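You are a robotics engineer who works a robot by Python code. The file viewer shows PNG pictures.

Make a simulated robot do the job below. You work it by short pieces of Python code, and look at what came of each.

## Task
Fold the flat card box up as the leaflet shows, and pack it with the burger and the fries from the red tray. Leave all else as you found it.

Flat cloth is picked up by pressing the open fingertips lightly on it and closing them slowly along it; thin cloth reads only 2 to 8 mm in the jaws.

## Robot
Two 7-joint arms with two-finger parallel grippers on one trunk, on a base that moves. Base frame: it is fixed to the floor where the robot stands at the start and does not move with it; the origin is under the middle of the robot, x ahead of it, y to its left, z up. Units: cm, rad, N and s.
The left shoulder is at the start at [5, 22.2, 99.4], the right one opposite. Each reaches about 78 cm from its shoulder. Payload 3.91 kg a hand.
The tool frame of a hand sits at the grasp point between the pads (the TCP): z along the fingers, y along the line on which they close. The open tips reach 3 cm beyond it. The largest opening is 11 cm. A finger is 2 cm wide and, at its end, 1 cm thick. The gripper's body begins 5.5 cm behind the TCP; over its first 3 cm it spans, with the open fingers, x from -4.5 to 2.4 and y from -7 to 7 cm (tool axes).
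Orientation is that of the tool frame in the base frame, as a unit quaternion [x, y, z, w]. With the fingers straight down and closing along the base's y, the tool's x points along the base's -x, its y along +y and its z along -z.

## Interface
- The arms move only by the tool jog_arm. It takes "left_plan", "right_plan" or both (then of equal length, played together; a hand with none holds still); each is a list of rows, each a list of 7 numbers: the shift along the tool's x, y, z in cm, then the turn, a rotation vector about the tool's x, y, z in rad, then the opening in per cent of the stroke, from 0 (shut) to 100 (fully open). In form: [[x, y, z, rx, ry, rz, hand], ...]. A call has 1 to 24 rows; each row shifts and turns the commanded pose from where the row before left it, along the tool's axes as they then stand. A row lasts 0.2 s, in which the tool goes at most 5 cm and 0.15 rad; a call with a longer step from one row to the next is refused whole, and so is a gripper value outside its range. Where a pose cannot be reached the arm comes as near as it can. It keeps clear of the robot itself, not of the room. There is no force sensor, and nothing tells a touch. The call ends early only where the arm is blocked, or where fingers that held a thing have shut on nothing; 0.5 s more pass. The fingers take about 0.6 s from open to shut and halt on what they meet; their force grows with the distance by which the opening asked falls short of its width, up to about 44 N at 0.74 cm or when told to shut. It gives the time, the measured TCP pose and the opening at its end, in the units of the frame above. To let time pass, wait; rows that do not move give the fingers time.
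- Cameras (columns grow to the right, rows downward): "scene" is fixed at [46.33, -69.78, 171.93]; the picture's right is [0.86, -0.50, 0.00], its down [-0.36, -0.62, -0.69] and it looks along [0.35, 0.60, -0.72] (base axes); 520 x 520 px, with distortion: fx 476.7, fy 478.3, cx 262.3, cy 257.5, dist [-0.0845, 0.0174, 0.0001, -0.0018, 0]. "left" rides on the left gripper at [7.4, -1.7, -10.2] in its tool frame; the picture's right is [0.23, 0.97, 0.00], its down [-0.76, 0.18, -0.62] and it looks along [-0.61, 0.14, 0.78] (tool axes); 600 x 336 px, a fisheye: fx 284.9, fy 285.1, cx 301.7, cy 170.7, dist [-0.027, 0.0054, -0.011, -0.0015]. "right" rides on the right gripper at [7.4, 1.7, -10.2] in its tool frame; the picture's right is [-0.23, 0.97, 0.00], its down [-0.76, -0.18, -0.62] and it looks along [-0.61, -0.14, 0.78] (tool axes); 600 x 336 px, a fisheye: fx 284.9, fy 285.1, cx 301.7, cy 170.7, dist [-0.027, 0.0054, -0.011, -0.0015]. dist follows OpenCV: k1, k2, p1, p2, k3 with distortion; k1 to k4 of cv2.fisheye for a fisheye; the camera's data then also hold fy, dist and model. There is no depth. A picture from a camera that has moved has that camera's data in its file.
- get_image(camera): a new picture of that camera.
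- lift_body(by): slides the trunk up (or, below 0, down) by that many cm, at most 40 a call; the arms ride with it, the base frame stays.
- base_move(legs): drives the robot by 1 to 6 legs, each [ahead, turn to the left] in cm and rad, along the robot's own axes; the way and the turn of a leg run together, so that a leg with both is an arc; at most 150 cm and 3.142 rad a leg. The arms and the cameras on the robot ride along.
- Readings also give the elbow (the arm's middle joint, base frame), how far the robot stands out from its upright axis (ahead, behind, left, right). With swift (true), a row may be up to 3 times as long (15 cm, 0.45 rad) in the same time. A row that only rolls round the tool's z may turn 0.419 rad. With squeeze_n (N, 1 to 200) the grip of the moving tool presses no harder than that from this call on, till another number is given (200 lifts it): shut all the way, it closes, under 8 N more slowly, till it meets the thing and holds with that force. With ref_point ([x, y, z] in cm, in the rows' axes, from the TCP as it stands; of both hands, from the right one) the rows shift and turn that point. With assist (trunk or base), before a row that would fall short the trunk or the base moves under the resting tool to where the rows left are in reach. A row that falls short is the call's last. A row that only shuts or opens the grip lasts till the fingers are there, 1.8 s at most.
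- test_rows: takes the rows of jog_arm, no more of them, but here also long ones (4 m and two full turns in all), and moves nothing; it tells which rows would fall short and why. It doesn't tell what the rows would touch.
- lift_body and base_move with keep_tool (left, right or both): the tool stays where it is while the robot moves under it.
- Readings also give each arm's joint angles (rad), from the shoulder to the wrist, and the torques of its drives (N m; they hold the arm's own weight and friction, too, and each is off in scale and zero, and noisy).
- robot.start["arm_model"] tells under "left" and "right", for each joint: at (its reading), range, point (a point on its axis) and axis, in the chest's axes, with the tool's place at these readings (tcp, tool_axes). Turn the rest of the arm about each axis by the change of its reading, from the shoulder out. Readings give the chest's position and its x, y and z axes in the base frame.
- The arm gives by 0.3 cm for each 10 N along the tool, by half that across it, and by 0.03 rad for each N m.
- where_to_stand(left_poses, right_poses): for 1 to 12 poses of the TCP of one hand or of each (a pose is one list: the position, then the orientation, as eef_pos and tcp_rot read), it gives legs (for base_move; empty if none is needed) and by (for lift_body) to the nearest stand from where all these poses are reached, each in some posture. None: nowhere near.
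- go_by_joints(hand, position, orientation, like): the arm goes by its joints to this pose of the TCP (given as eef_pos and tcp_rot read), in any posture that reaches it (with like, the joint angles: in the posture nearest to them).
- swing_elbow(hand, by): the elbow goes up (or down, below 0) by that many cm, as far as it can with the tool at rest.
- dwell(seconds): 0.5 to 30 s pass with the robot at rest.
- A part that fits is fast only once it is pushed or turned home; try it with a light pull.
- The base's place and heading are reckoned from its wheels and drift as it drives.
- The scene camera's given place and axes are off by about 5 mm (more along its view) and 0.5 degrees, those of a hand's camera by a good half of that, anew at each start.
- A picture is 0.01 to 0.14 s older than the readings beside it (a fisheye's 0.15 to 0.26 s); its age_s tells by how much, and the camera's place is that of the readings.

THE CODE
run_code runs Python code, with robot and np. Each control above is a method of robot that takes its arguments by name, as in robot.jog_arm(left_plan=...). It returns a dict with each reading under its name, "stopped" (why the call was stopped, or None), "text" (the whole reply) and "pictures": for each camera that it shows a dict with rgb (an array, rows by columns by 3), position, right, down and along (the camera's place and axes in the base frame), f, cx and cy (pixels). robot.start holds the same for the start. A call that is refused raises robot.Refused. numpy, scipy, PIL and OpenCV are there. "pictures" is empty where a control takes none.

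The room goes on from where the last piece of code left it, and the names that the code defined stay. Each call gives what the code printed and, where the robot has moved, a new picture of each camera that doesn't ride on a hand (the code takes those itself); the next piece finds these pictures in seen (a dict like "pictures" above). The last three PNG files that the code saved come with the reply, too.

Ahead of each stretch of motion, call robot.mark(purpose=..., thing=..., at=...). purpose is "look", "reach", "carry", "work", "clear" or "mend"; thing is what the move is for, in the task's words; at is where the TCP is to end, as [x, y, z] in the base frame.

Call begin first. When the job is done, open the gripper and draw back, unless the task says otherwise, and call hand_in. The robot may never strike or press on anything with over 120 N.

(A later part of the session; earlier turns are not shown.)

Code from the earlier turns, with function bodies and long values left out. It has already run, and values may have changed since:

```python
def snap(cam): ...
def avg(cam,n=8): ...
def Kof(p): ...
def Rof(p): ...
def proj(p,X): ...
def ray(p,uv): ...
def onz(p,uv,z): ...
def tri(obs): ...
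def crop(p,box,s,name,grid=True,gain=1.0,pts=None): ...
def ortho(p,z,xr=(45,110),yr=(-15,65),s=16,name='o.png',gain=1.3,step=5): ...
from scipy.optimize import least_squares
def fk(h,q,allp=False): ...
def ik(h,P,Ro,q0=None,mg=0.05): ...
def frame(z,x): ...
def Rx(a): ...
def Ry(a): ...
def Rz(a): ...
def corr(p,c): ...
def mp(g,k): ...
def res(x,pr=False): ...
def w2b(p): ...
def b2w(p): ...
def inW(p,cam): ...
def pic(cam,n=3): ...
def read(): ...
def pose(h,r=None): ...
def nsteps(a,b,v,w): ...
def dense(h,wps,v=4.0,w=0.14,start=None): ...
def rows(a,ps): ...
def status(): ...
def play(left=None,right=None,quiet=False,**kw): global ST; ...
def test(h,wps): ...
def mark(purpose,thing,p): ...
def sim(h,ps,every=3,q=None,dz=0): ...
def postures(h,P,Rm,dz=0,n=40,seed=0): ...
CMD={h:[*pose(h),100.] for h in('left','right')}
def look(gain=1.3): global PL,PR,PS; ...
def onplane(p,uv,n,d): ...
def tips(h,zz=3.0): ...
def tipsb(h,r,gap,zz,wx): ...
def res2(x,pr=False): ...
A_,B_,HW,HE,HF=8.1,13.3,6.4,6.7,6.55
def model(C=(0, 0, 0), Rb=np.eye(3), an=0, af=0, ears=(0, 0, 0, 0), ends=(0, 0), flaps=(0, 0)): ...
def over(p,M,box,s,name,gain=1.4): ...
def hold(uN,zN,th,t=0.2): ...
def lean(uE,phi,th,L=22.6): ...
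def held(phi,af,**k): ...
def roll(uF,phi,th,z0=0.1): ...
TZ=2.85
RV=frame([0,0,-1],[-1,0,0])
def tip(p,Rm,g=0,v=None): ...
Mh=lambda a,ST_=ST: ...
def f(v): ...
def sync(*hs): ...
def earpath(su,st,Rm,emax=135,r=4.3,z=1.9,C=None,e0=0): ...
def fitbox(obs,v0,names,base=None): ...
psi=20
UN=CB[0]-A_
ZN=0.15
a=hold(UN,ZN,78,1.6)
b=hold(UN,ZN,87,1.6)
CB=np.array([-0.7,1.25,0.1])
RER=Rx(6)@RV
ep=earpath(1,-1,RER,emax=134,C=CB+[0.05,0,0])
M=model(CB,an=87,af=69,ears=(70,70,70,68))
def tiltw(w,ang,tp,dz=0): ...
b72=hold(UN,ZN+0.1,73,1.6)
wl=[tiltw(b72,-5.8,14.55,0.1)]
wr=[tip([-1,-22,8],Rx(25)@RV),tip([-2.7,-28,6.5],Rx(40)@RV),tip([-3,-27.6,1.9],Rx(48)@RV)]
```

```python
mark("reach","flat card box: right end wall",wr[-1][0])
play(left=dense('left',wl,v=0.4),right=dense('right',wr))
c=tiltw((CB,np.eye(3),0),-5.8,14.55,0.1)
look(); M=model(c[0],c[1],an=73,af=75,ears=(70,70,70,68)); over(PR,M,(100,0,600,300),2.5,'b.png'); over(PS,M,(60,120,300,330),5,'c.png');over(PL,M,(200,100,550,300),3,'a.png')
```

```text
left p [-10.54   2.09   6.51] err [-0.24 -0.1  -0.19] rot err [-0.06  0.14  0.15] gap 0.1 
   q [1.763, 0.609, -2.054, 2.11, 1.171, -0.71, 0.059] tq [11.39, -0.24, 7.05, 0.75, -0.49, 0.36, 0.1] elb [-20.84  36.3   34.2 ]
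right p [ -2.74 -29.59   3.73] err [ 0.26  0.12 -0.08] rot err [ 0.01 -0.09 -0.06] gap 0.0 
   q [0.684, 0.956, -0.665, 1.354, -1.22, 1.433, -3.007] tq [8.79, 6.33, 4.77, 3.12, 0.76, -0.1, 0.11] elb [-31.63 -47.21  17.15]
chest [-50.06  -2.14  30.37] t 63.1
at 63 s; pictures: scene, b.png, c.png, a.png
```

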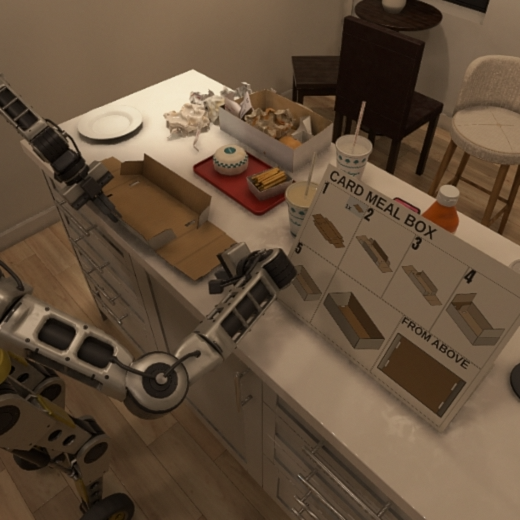

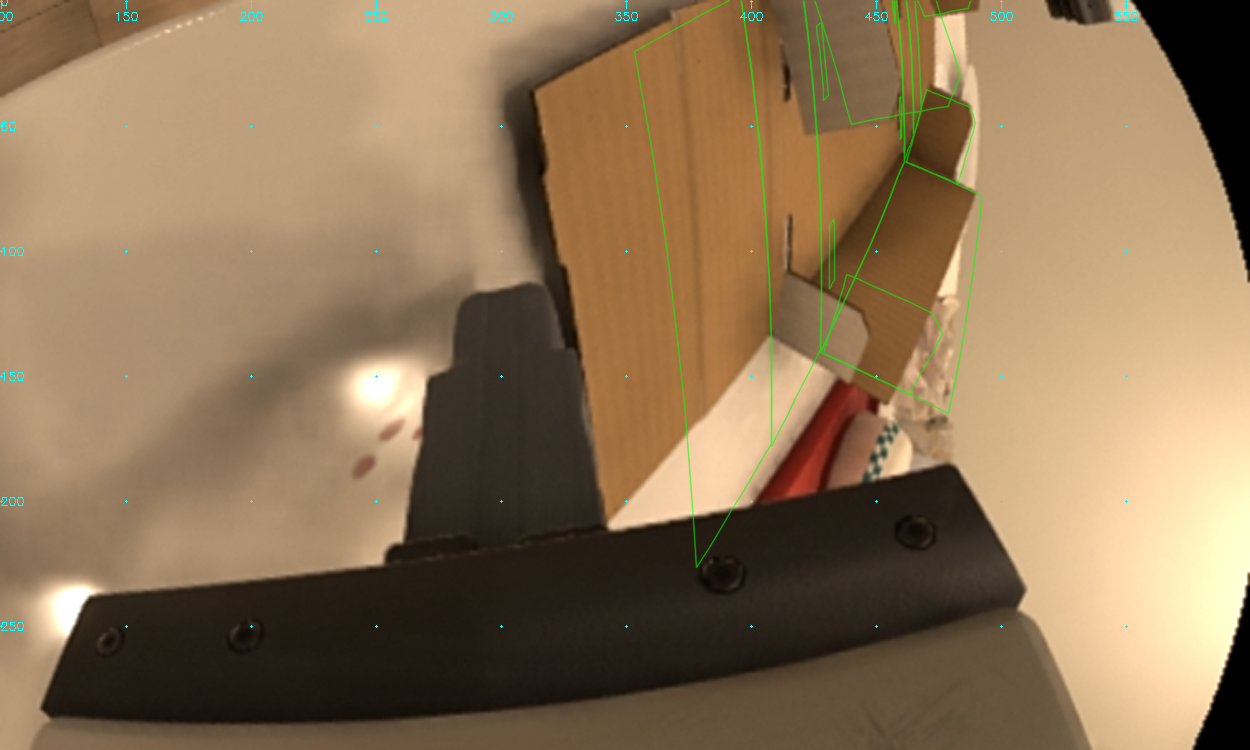

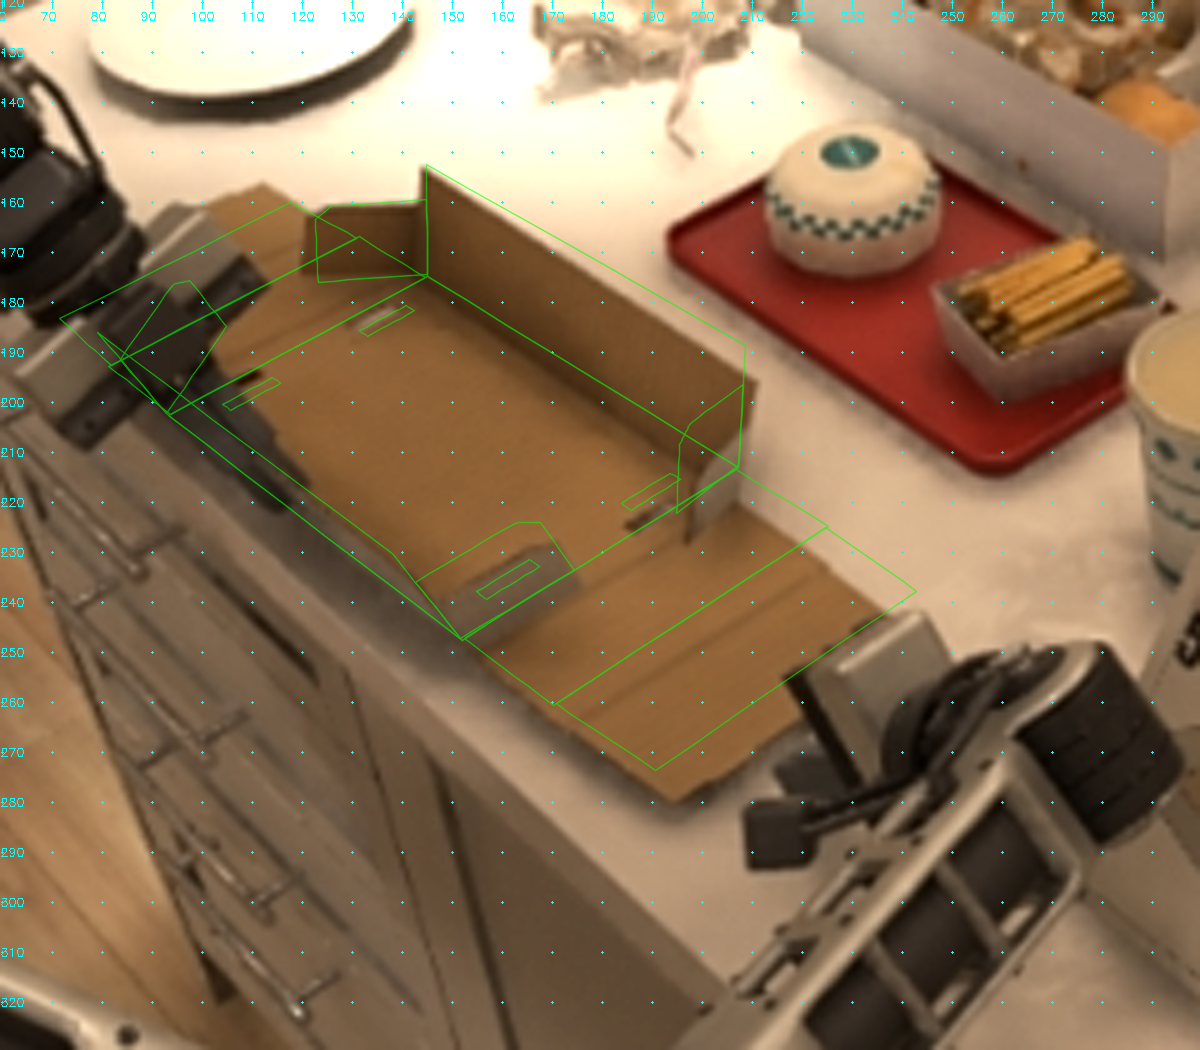

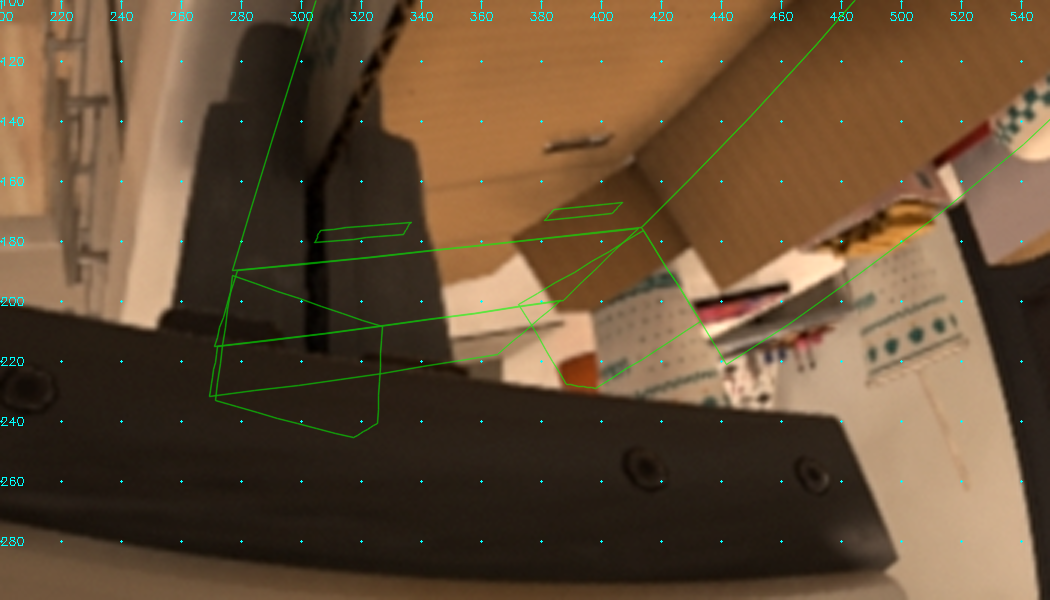

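```python
obs=[(PR,'pr',3,(313,35.5)),(PR,'f',2,(489.5,76.5)),(PR,'f',3,(455,160.5)),(PR,'floor',3,(407.5,134)),(PS,'pr',3,(194,280)),(PS,'f',2,(144,152.5)),(PS,'f',3,(211,195.6)),(PS,'pl',2,(112,156)),(PL,'f',3,(440.6,196)),(PL,'srf',None,(392.5,147.5)),(PL,'floor',3,(411.5,152.5)),(PS,'slf',None,(134.5,183))]
M=fitbox(obs,[-.7,1.3,.8,0,0,5,75,0,0],['u','t','z','yaw','rx','ry','af','wl','wr'],dict(an=68))
print(M['floor'],M['pr'],M['pl'])
over(PR,M,(100,0,600,300),2.5,'b.png'); over(PS,M,(60,120,300,330),5,'c.png');over(PL,M,(200,0,550,300),3,'a.png')
```

```text
{'u': -0.7, 't': 1.88, 'z': 0.54, 'yaw': 1.74, 'rx': -0.61, 'ry': 3.96, 'af': 75.39, 'wl': 2.03, 'wr': -0.33} rms 0.48
[[ -8.37 -11.65   1.24]
 [ -9.18  14.93   0.96]
 [  6.97  15.41  -0.16]
 [  7.78 -11.17   0.12]] [[ -7.87 -18.34   1.26]
 [  7.69 -17.88   0.18]
 [  7.54 -24.44   0.23]
 [ -7.33 -24.88   1.26]] [[-9.07 21.64  1.11]
 [ 6.49 22.1   0.03]
 [ 5.97 28.63  0.21]
 [-8.91 28.19  1.25]]
at 63 s; pictures: b.png, c.png, a.png
```

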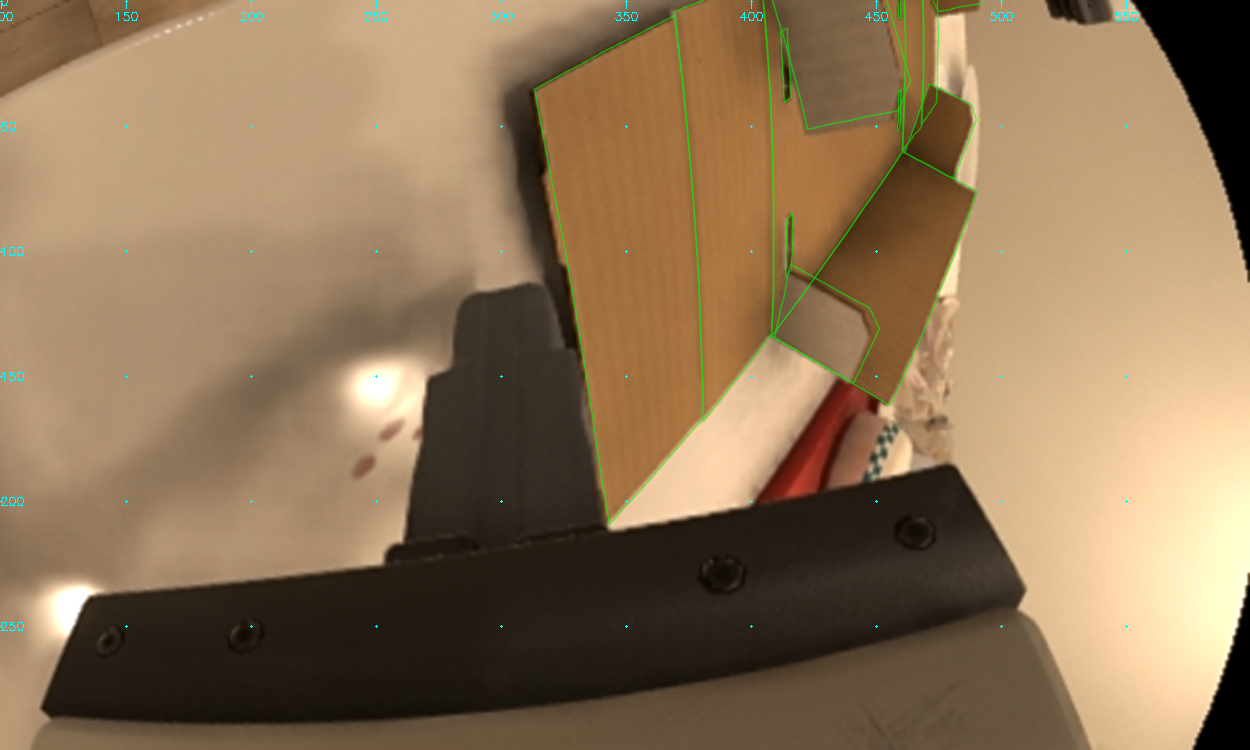

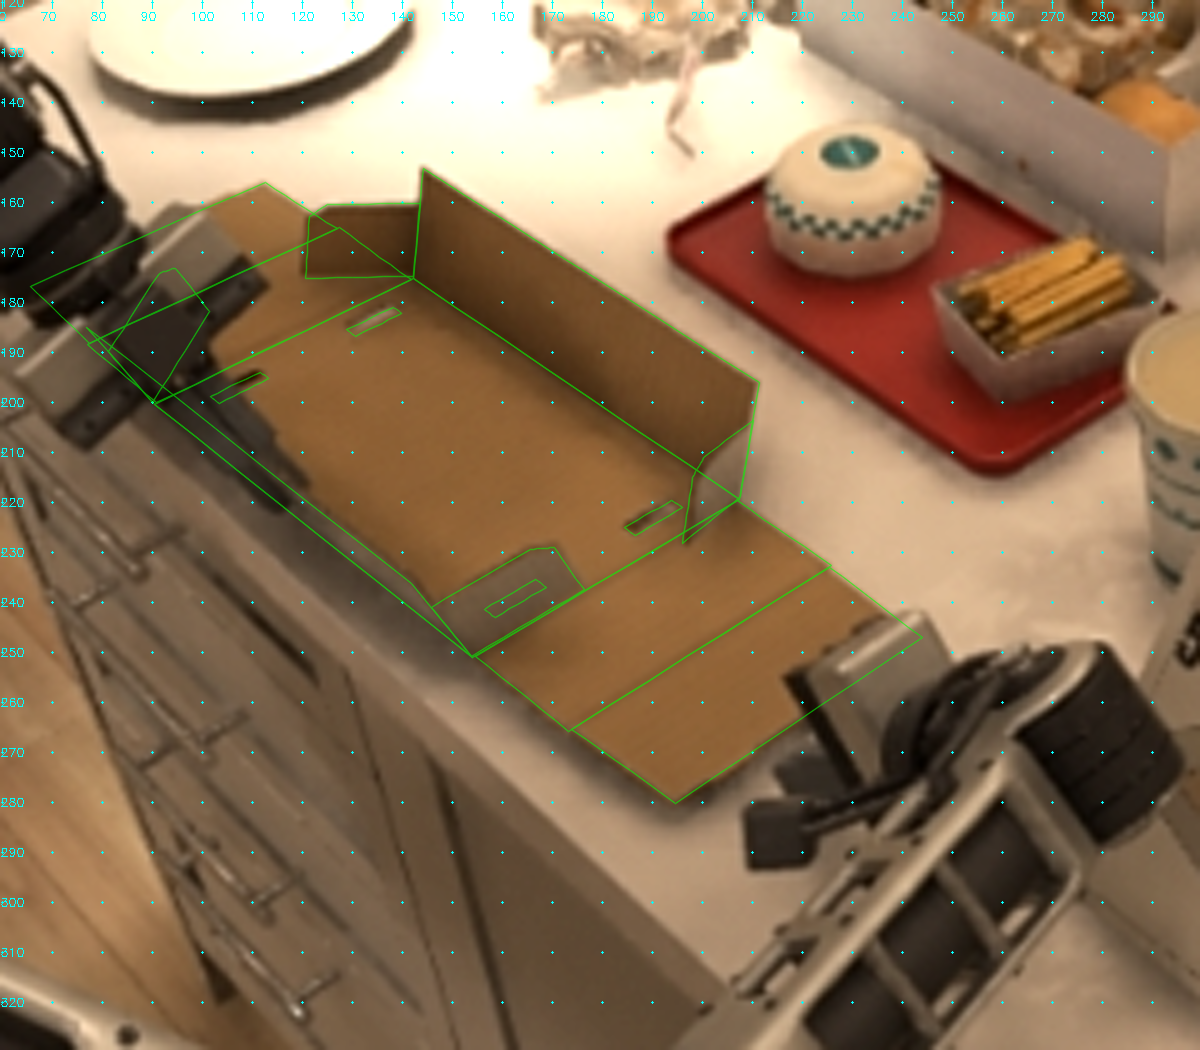

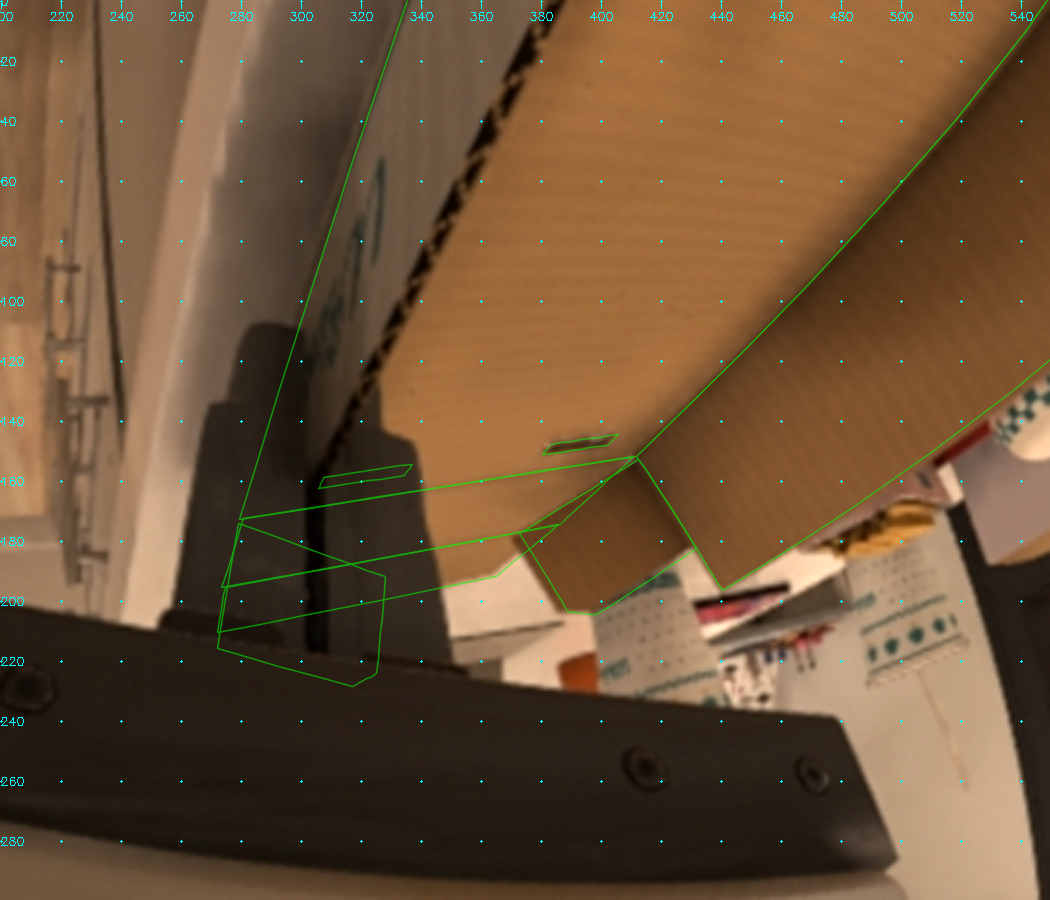

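```python
wl=[hold(7.4-16.2*np.cos(np.radians(16)),0.15+16.2*np.sin(np.radians(16)),86,2.2)]
RS=Rx(47)@RV
wr=[tip([-5,-26.4,1.5],RS)]
test('left',wl);test('right',wr)
mark("reach","flat card box: right end wall",wr[-1][0])
play(left=dense('left',wl,v=1.5),right=dense('right',wr,v=1))
look(); M=held(16,75,ears=(70,70,70,68)); over(PR,M,(100,0,600,300),2.5,'b.png'); over(PS,M,(60,120,300,330),5,'c.png');over(PL,M,(200,0,550,300),3,'a.png'); print(M['floor'],M['pr'])
```

```text
every row is in reach
every row is in reach
left p [-8.63  2.2   9.55] err [-0.09 -0.   -0.35] rot err [-0.22 -0.05  0.31] gap 0.1 
   q [1.831, 0.532, -1.976, 1.892, 1.752, -0.89, -0.328] tq [12.03, -1.18, 6.37, -0.03, -0.23, 0.35, 0.09] elb [-20.11  34.22  36.37]
right p [ -4.61 -28.54   3.47] err [ 0.39 -0.05  0.03] rot err [ 0.27 -0.15  0.01] gap 0.0 
   q [0.62, 1.005, -0.658, 1.477, -1.218, 1.37, -2.958] tq [7.82, 5.79, 5.01, 2.89, 0.84, -0.09, 0.06] elb [-32.86 -48.4   17.38]
chest [-50.06  -2.14  30.37] t 64.1
[[ -8.26 -11.16   4.26]
 [ -8.26  15.44   4.26]
 [  7.31  15.44  -0.2 ]
 [  7.31 -11.16  -0.2 ]] [[ -7.97 -17.86   4.18]
 [  7.02 -17.86  -0.12]
 [  6.7  -24.41  -0.03]
 [ -7.64 -24.41   4.09]]
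at 64 s; pictures: scene, b.png, c.png, a.png
```

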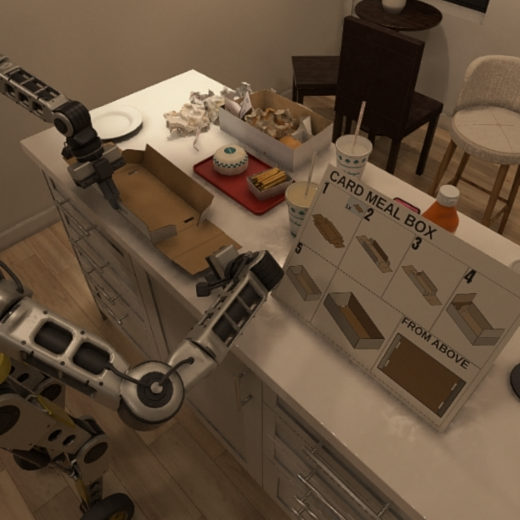

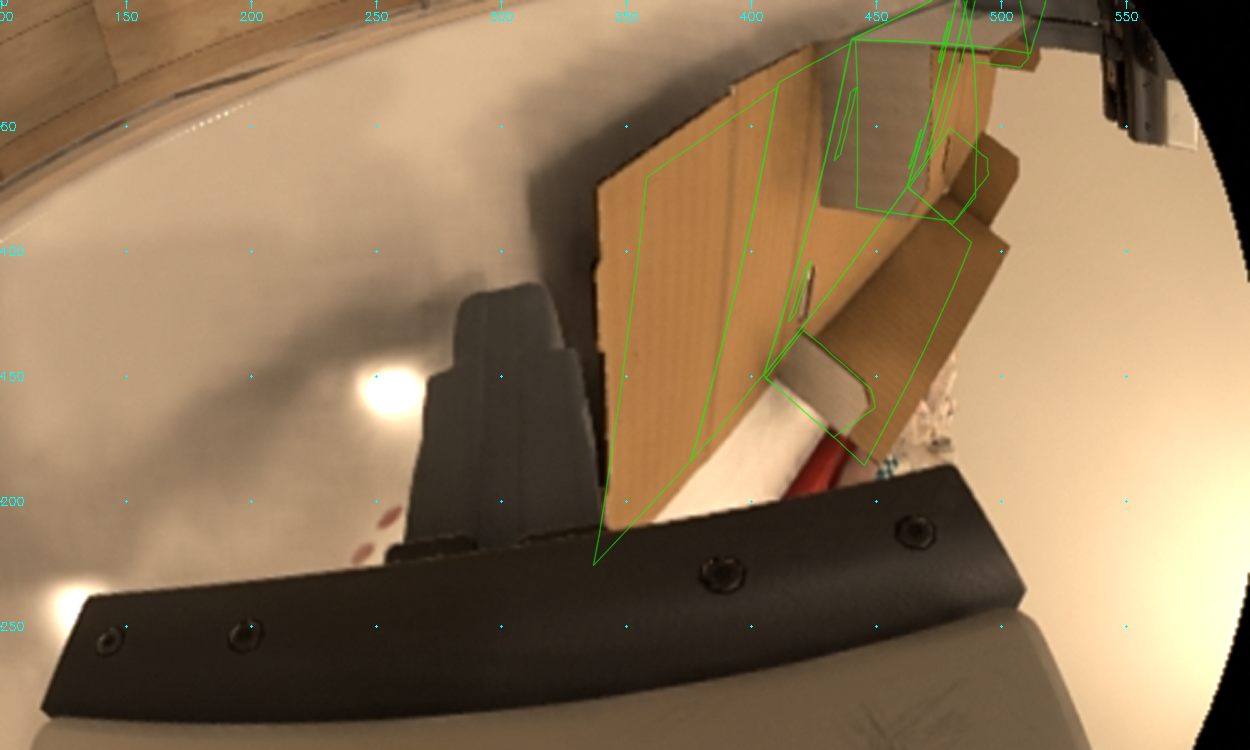

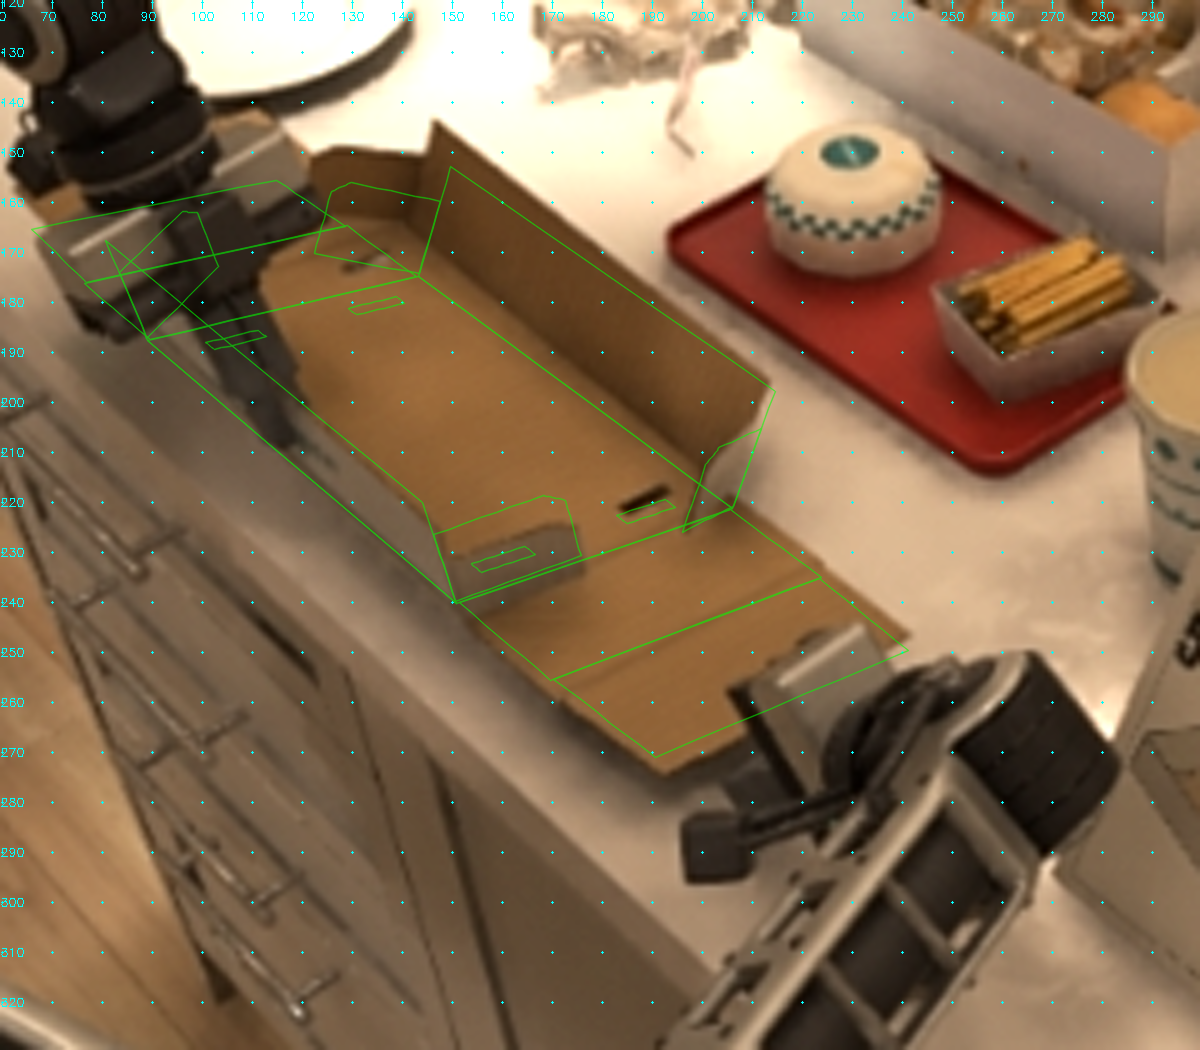

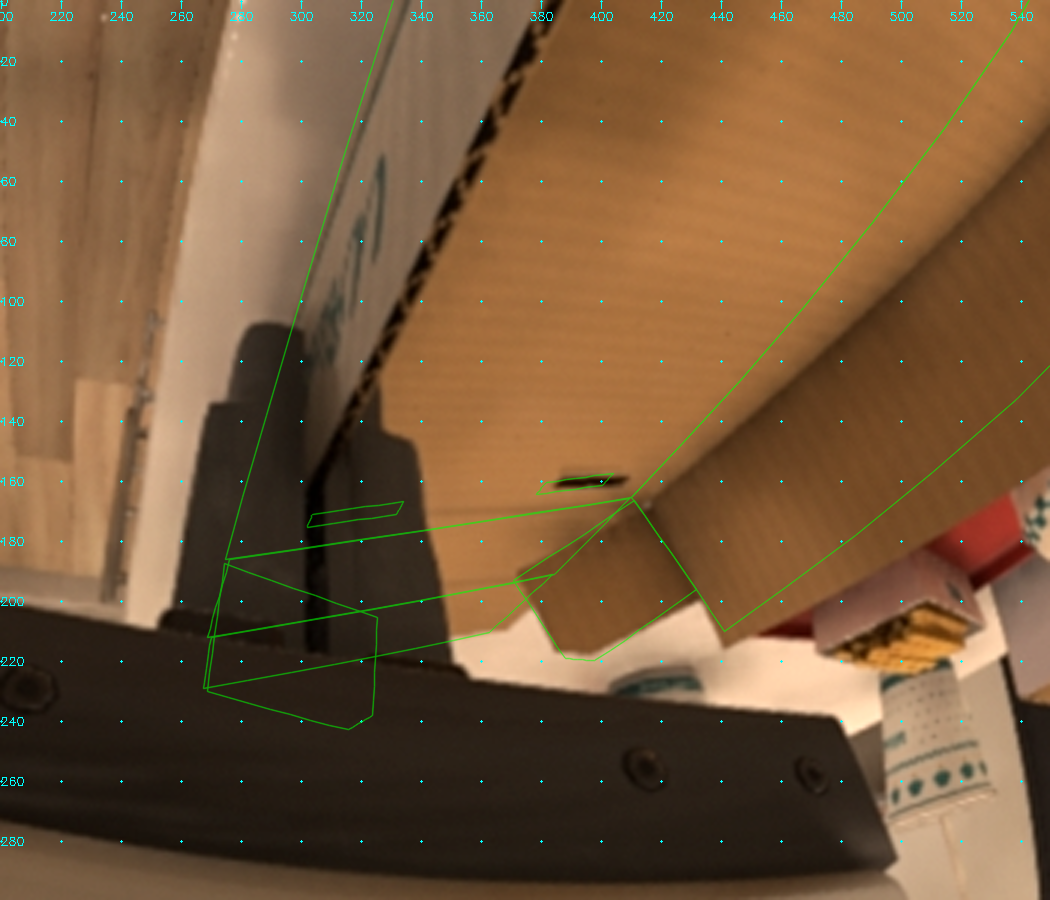

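```python
obs=[(PR,'pr',3,(338.5,74)),(PR,'f',2,(503.5,98)),(PR,'f',3,(451,185)),(PR,'floor',3,(410,150.5)),(PR,'floor',0,(425.5,16)),(PR,'pr',0,(392.5,35)),(PS,'pr',3,(192.6,274.4)),(PS,'pr',2,(241.6,246.4)),(PS,'f',2,(146.5,143)),(PS,'f',3,(214,196.2)),(PL,'f',3,(440.6,215)),(PL,'srf',None,(396.5,160)),(PS,'slf',None,(133,171.7)),(PS,'srf',None,(188.4,219.4))]
M=fitbox(obs,[-.7,1.3,2,0,3,10,75,0,0],['u','t','z','yaw','rx','ry','af','wr','pr'],dict(an=75))
print(M['floor'],M['pr'],M['pl'])
over(PR,M,(100,0,600,300),2.5,'b.png')
```

```text
{'u': -0.28, 't': 2.49, 'z': 2.8, 'yaw': 0.48, 'rx': 5.53, 'ry': 9.78, 'af': 76.21, 'wr': 4.3, 'pr': 1.13} rms 0.47
[[ -8.15 -10.95   2.89]
 [ -8.37  15.53   5.45]
 [  7.59  15.92   2.71]
 [  7.81 -10.55   0.15]] [[ -7.72 -17.64   2.68]
 [  7.66 -17.25   0.05]
 [  7.48 -23.81   0.08]
 [ -7.22 -24.18   2.61]] [[-8.13 22.2   6.04]
 [ 7.24 22.59  3.41]
 [ 6.85 29.1   4.09]
 [-7.85 28.73  6.62]]
at 64 s; pictures: b.png
```

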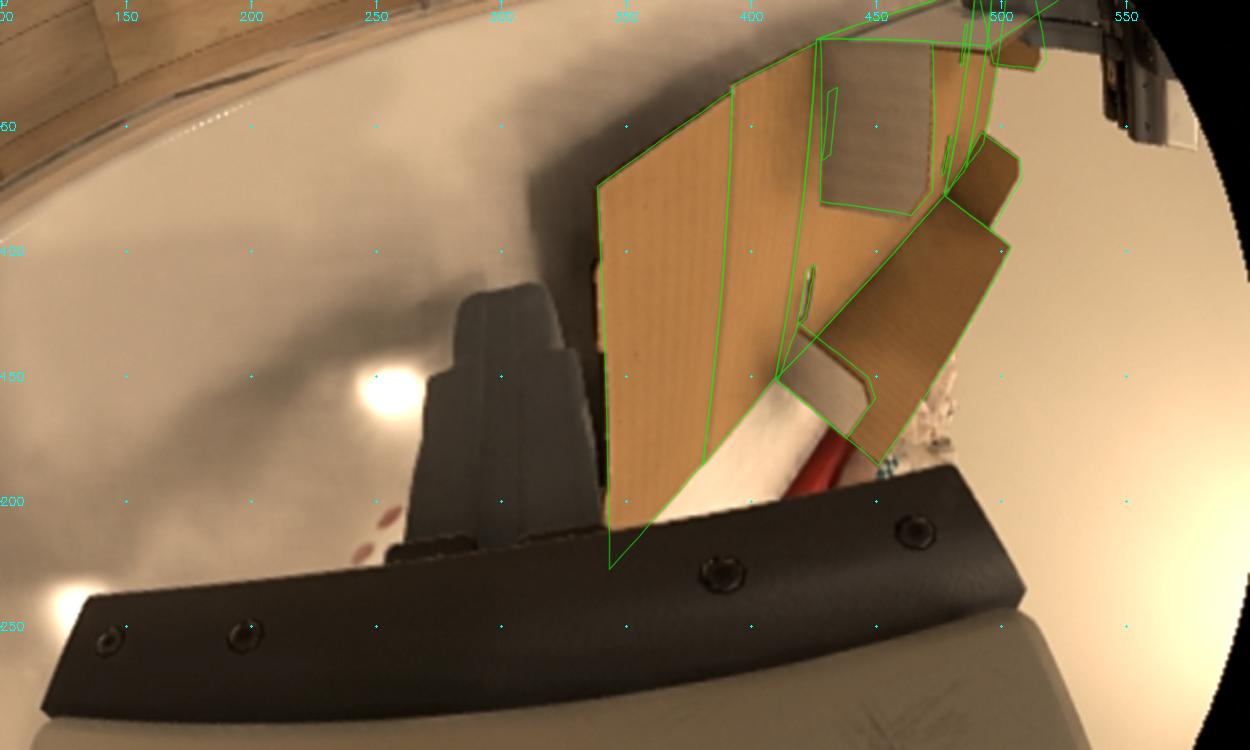

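```python
psi=25.5;RP=frame([np.cos(np.radians(psi)),-np.sin(np.radians(psi)),0],[1,1,0]); LG=5.37
TB=1.8; UN=-8.6; CB=np.array([UN+A_-0.1,TB,0.1])
def Mm(th): return th*2.19 if th<=8 else th+9.5
def beta(al,r):
    b=0
    for _ in range(30):
        m=Mm(al)*r/(r+HE*np.cos(np.radians(b))); b=m/2.19 if m<=17.5 else m-9.5
    return b
def endpose(st,al,be,r,tau,g,u,back=0.0,C=None,dz=0,R0=None):
    # inner finger touches the flap at r from the top crease; back: how far up the finger the touch lies
    C=CB if C is None else C
    a,ga,ta=np.radians([al,al+be,tau]); P=HE*np.array([-np.cos(a),np.sin(a)])+r*np.array([-np.cos(ga),np.sin(ga)])
    zt=np.array([np.sin(ta),-np.cos(ta)]);yt=np.array([np.cos(ta),np.sin(ta)]); n=np.array([np.sin(ga),np.cos(ga)])
    if back>0: T=P-0.15*n-yt*(g/2+1.0)-zt*(TZ-back)
    else: T=P-0.65*n-yt*(g/2+0.5)-zt*(TZ-0.5)
    return [np.array([u,C[1]+st*(B_-T[0]),C[2]+T[1]+dz]),Rx(-st*tau)@(RV if R0 is None else R0),g/11*100]
pl=dense('left',[hold(UN+0.2,4.6,85,TB+.43)],v=0.5); 
pr=[list(CMD['right'])]*len(pl)
pr.append(list(tip([-5.2,-24.6,1.55],RS))); pl.append(pl[-1])
for al,zn,th in ((5,3.5,82),(11,2.3,79),(18,1.1,76),(25,0.3,74)):
    pl.append(list(hold(UN,zn,th,TB+.43))); pr.append(endpose(-1,al,beta(al,6.6),6.65,47,0,-5,back=1.5,dz=(zn-0.3)*0.8))
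for al,r in ((34,5.6),(44,5.3),(54,5.0)):
    pl.append(pl[-1]); pr.append(endpose(-1,al,beta(al,r),r,46,0,-4.8))
for p in pr: print(p[0]+p[1][:,2]*TZ)
test('right',pr)
```

```text
[ -5.  -26.4   1.5]
[ -5.2  -24.6    1.55]
[ -5.   -24.37   2.21]
[ -5.   -24.11   2.87]
[ -5.   -23.58   3.65]
[ -5.   -22.82   4.66]
[ -4.8  -21.49   6.6 ]
[ -4.8  -19.63   8.23]
[ -4.8  -17.55   9.39]
every row is in reach
at 64 s; pictures: scene
```

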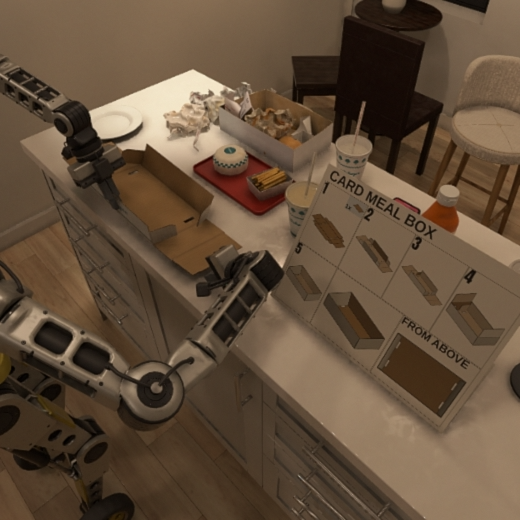

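```python
pl=[pl[0]]+pl; pr=[pr[0],list(tip([-5.2,-25.7,1.5],RS))]+pr[1:]
mark("work","flat card box: right end wall",pr[-1][0])
play(left=pl,right=pr)
look(); M=model(CB,an=74,af=75,ears=(70,78,70,78),ends=(0,54),flaps=(0,beta(54,5))); over(PR,M,(100,0,600,300),2.5,'b.png'); over(PS,M,(60,120,300,330),5,'c.png');over(PL,M,(200,0,550,300),3,'a.png')
```

```text
left p [-10.03   2.03   5.51] err [ 0.05 -0.2   0.05] rot err [-0.3   0.01  0.42] gap 0.1 
   q [1.765, 0.581, -2.096, 2.07, 1.196, -0.66, 0.017] tq [9.99, -0.48, 5.22, 0.81, -0.21, 0.28, -0.14] elb [-20.16  35.59  34.32]
right p [ -4.84 -19.84  11.62] err [-0.04 -0.24  0.26] rot err [-0.12 -0.18  0.17] gap 0.0 
   q [0.798, 0.93, -0.695, 1.724, -1.312, 1.374, -2.555] tq [9.01, 3.24, 4.9, 3.29, 0.67, -0.56, 0.16] elb [-29.6  -46.99  18.62]
chest [-50.08  -2.14  30.42] t 66.6
at 67 s; pictures: scene, b.png, c.png, a.png
```

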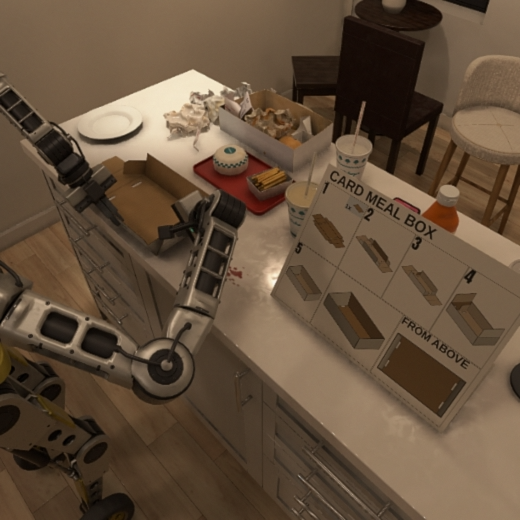

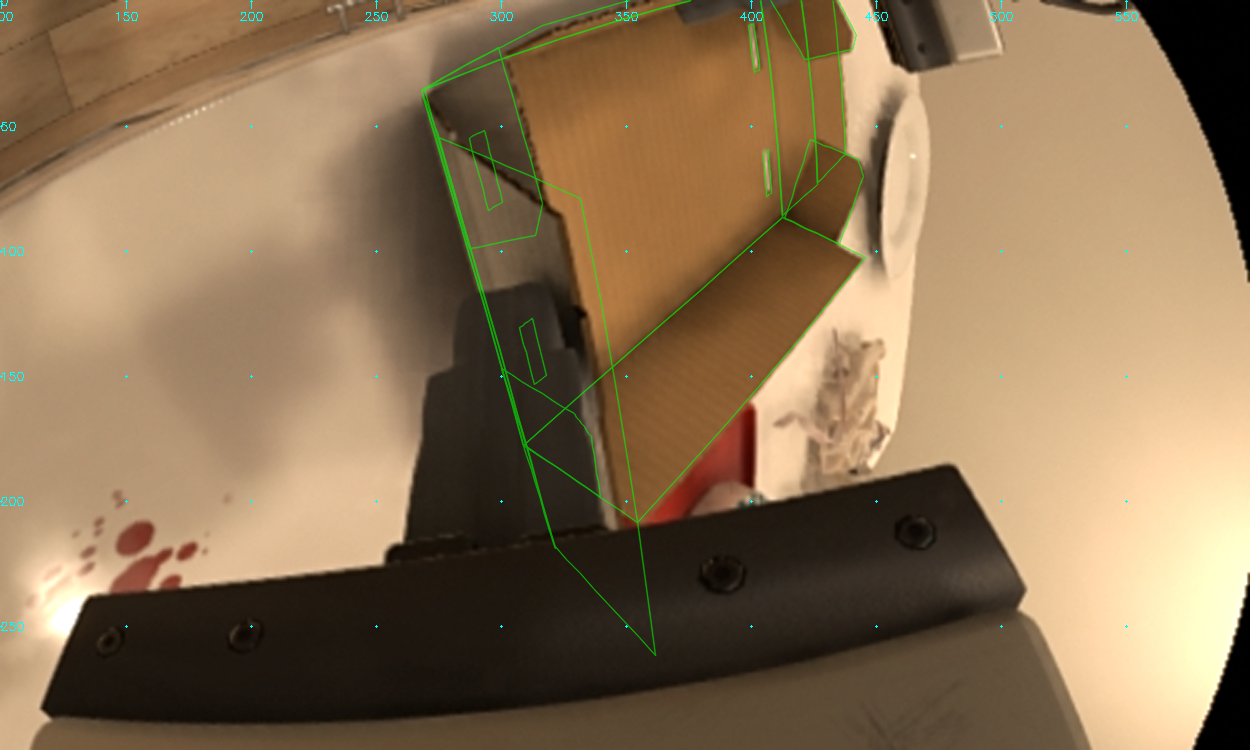

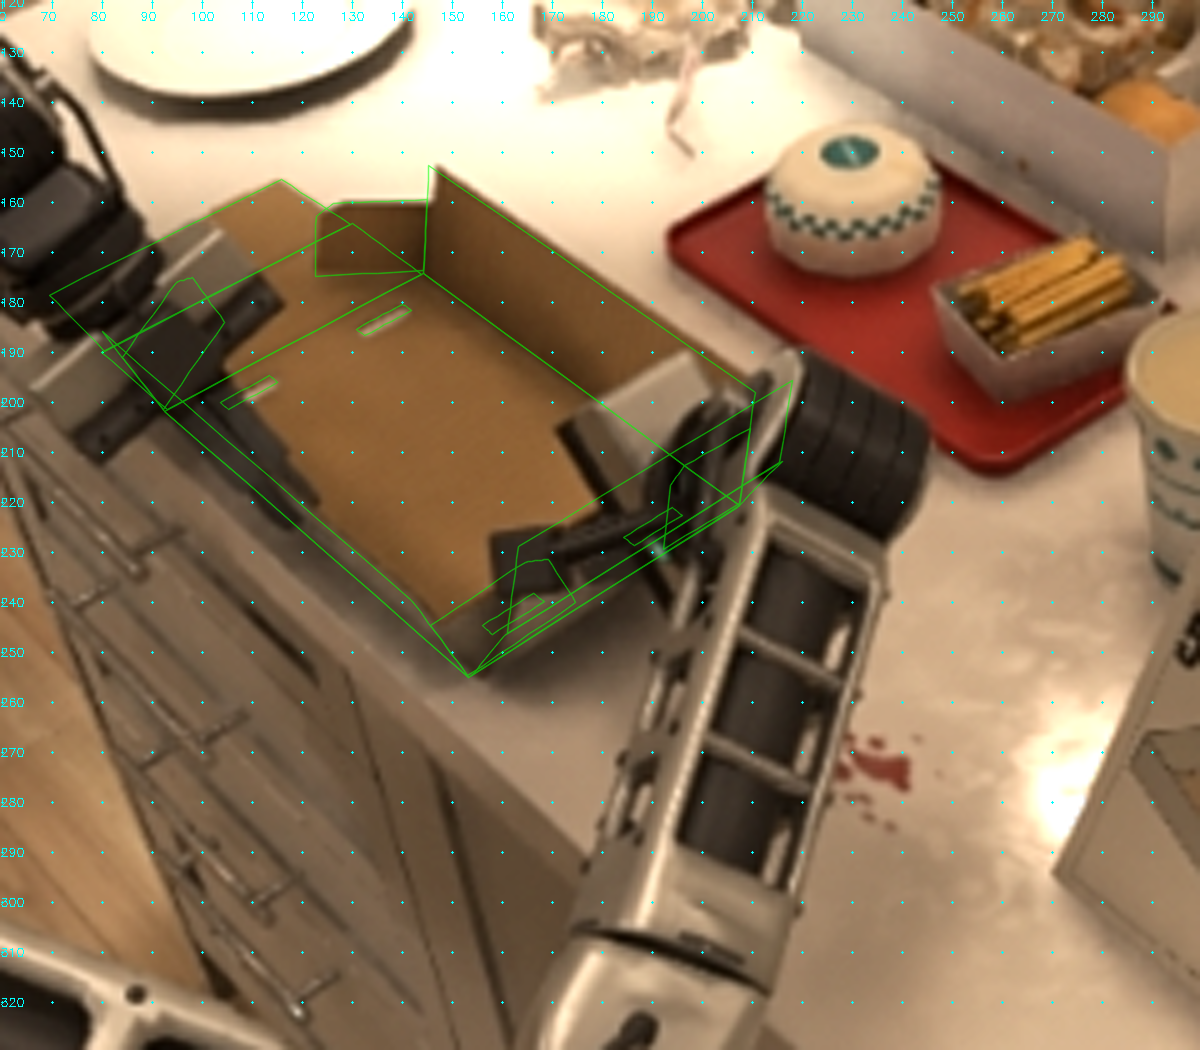

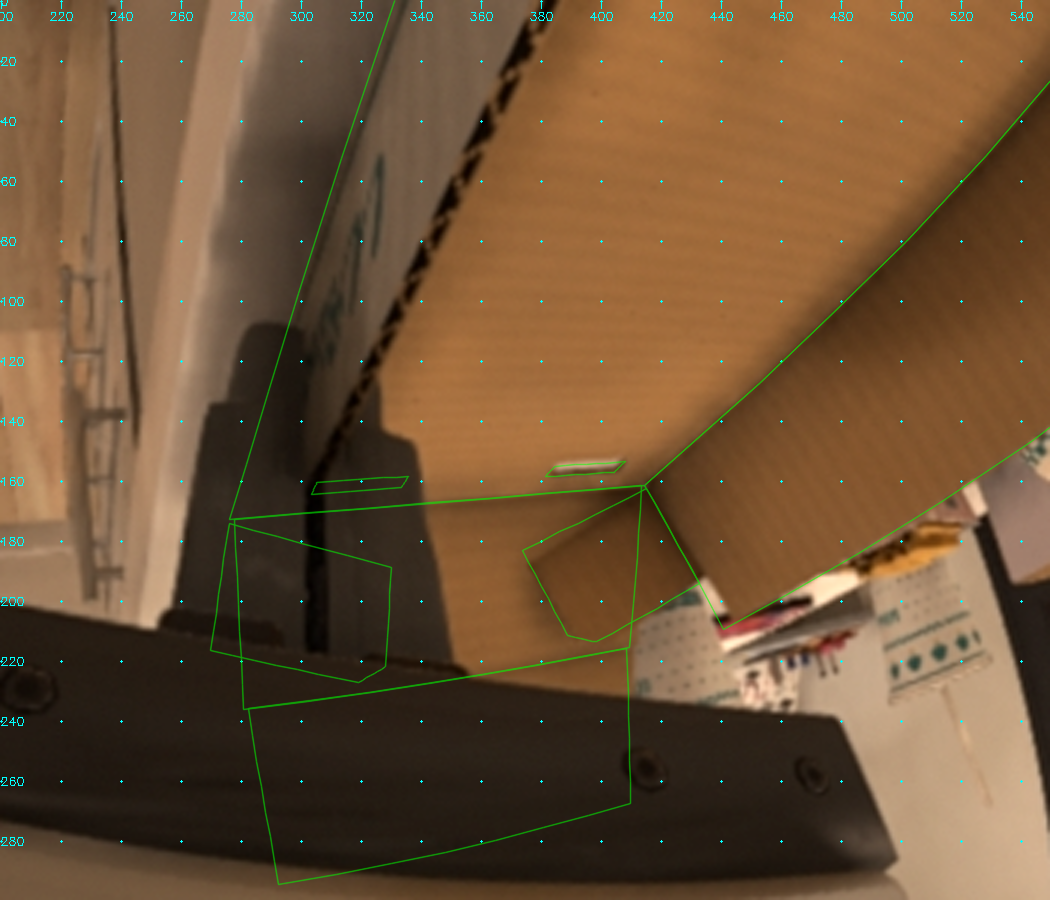

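```python
CB=np.array([-0.55,1.7,0.1])
def rollpose(st,be,r,tau,u,al=90,so=-0.55,**k):
    ga,ta=np.radians([al+be,tau]); bs=-HE*np.cos(np.radians(al))-r*np.cos(ga)-0.65*np.sin(ga)
    g=max(0,(bs+.5*np.sin(ta)-so)/np.cos(ta)-.5)
    return endpose(st,al,be,r,tau,g,u,**k)
pr=[endpose(-1,66,12,4.8,44,0,-4.8),endpose(-1,77,16,4.7,42,0.4,-4.7),endpose(-1,87,21,4.6,40,1.6,-4.6)]
pl=[list(hold(UN,0.22,th,TB+.43)) for th in (74,77,83,89,89,89,89,89)]
for be,r,tau,u in ((36,4.5,37,-4.5),(53,4.4,33,-4.3),(70,4.3,29,-4.1),(87,4.3,25,-3.9),(103,4.4,20,-3.7)): pr.append(rollpose(-1,be,r,tau,u))
for p in pr: print(p[0],p[2])
test('right',pr)
mark("work","flat card box: right end flap",pr[-1][0])
play(left=dense('left',pl,w=0.06),right=dense('right',[tuple(p) for p in pr],v=1.0))
look(); M=model(CB,an=89,af=75,ears=(70,89,70,89),ends=(0,90),flaps=(0,103)); over(PR,M,(100,0,600,300),2.5,'b.png'); over(PS,M,(60,120,300,330),5,'c.png');over(PL,M,(200,0,550,300),3,'a.png')
```

```text
[ -4.8  -17.95  12.12] 0.0
[ -4.7  -15.6   12.63] 3.6363636363636367
[ -4.6  -13.65  12.33] 14.545454545454547
[ -4.5  -12.58  11.43] 29.263120013426597
[ -4.3  -11.94  10.52] 38.21850316064744
[ -4.1  -11.44   9.54] 43.37947836282789
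[ -3.9  -11.07   8.53] 45.82272190309394
[ -3.7  -10.78   7.63] 45.320528011213554
every row is in reach
left p [-8.78  2.16  5.61] err [-0.08 -0.07  0.02] rot err [-0.48  0.02  0.45] gap 0.1 
   q [1.74, 0.552, -2.035, 1.852, 1.796, -0.745, -0.438] tq [10.5, -1.07, 5.34, 0.91, 0.04, -0.18, 0.04] elb [-19.79  34.77  33.91]
right p [ -3.43 -10.72   7.89] err [0.27 0.07 0.26] rot err [0.31 0.02 0.14] gap 4.92 
   q [1.07, 0.595, -1.037, 1.686, -1.759, 1.541, -2.171] tq [10.06, 0.09, 4.45, 2.99, 0.26, -0.2, 0.16] elb [-21.45 -38.93  19.02]
chest [-50.07  -2.14  30.36] t 70.9
at 71 s; pictures: scene, b.png, c.png, a.png
```

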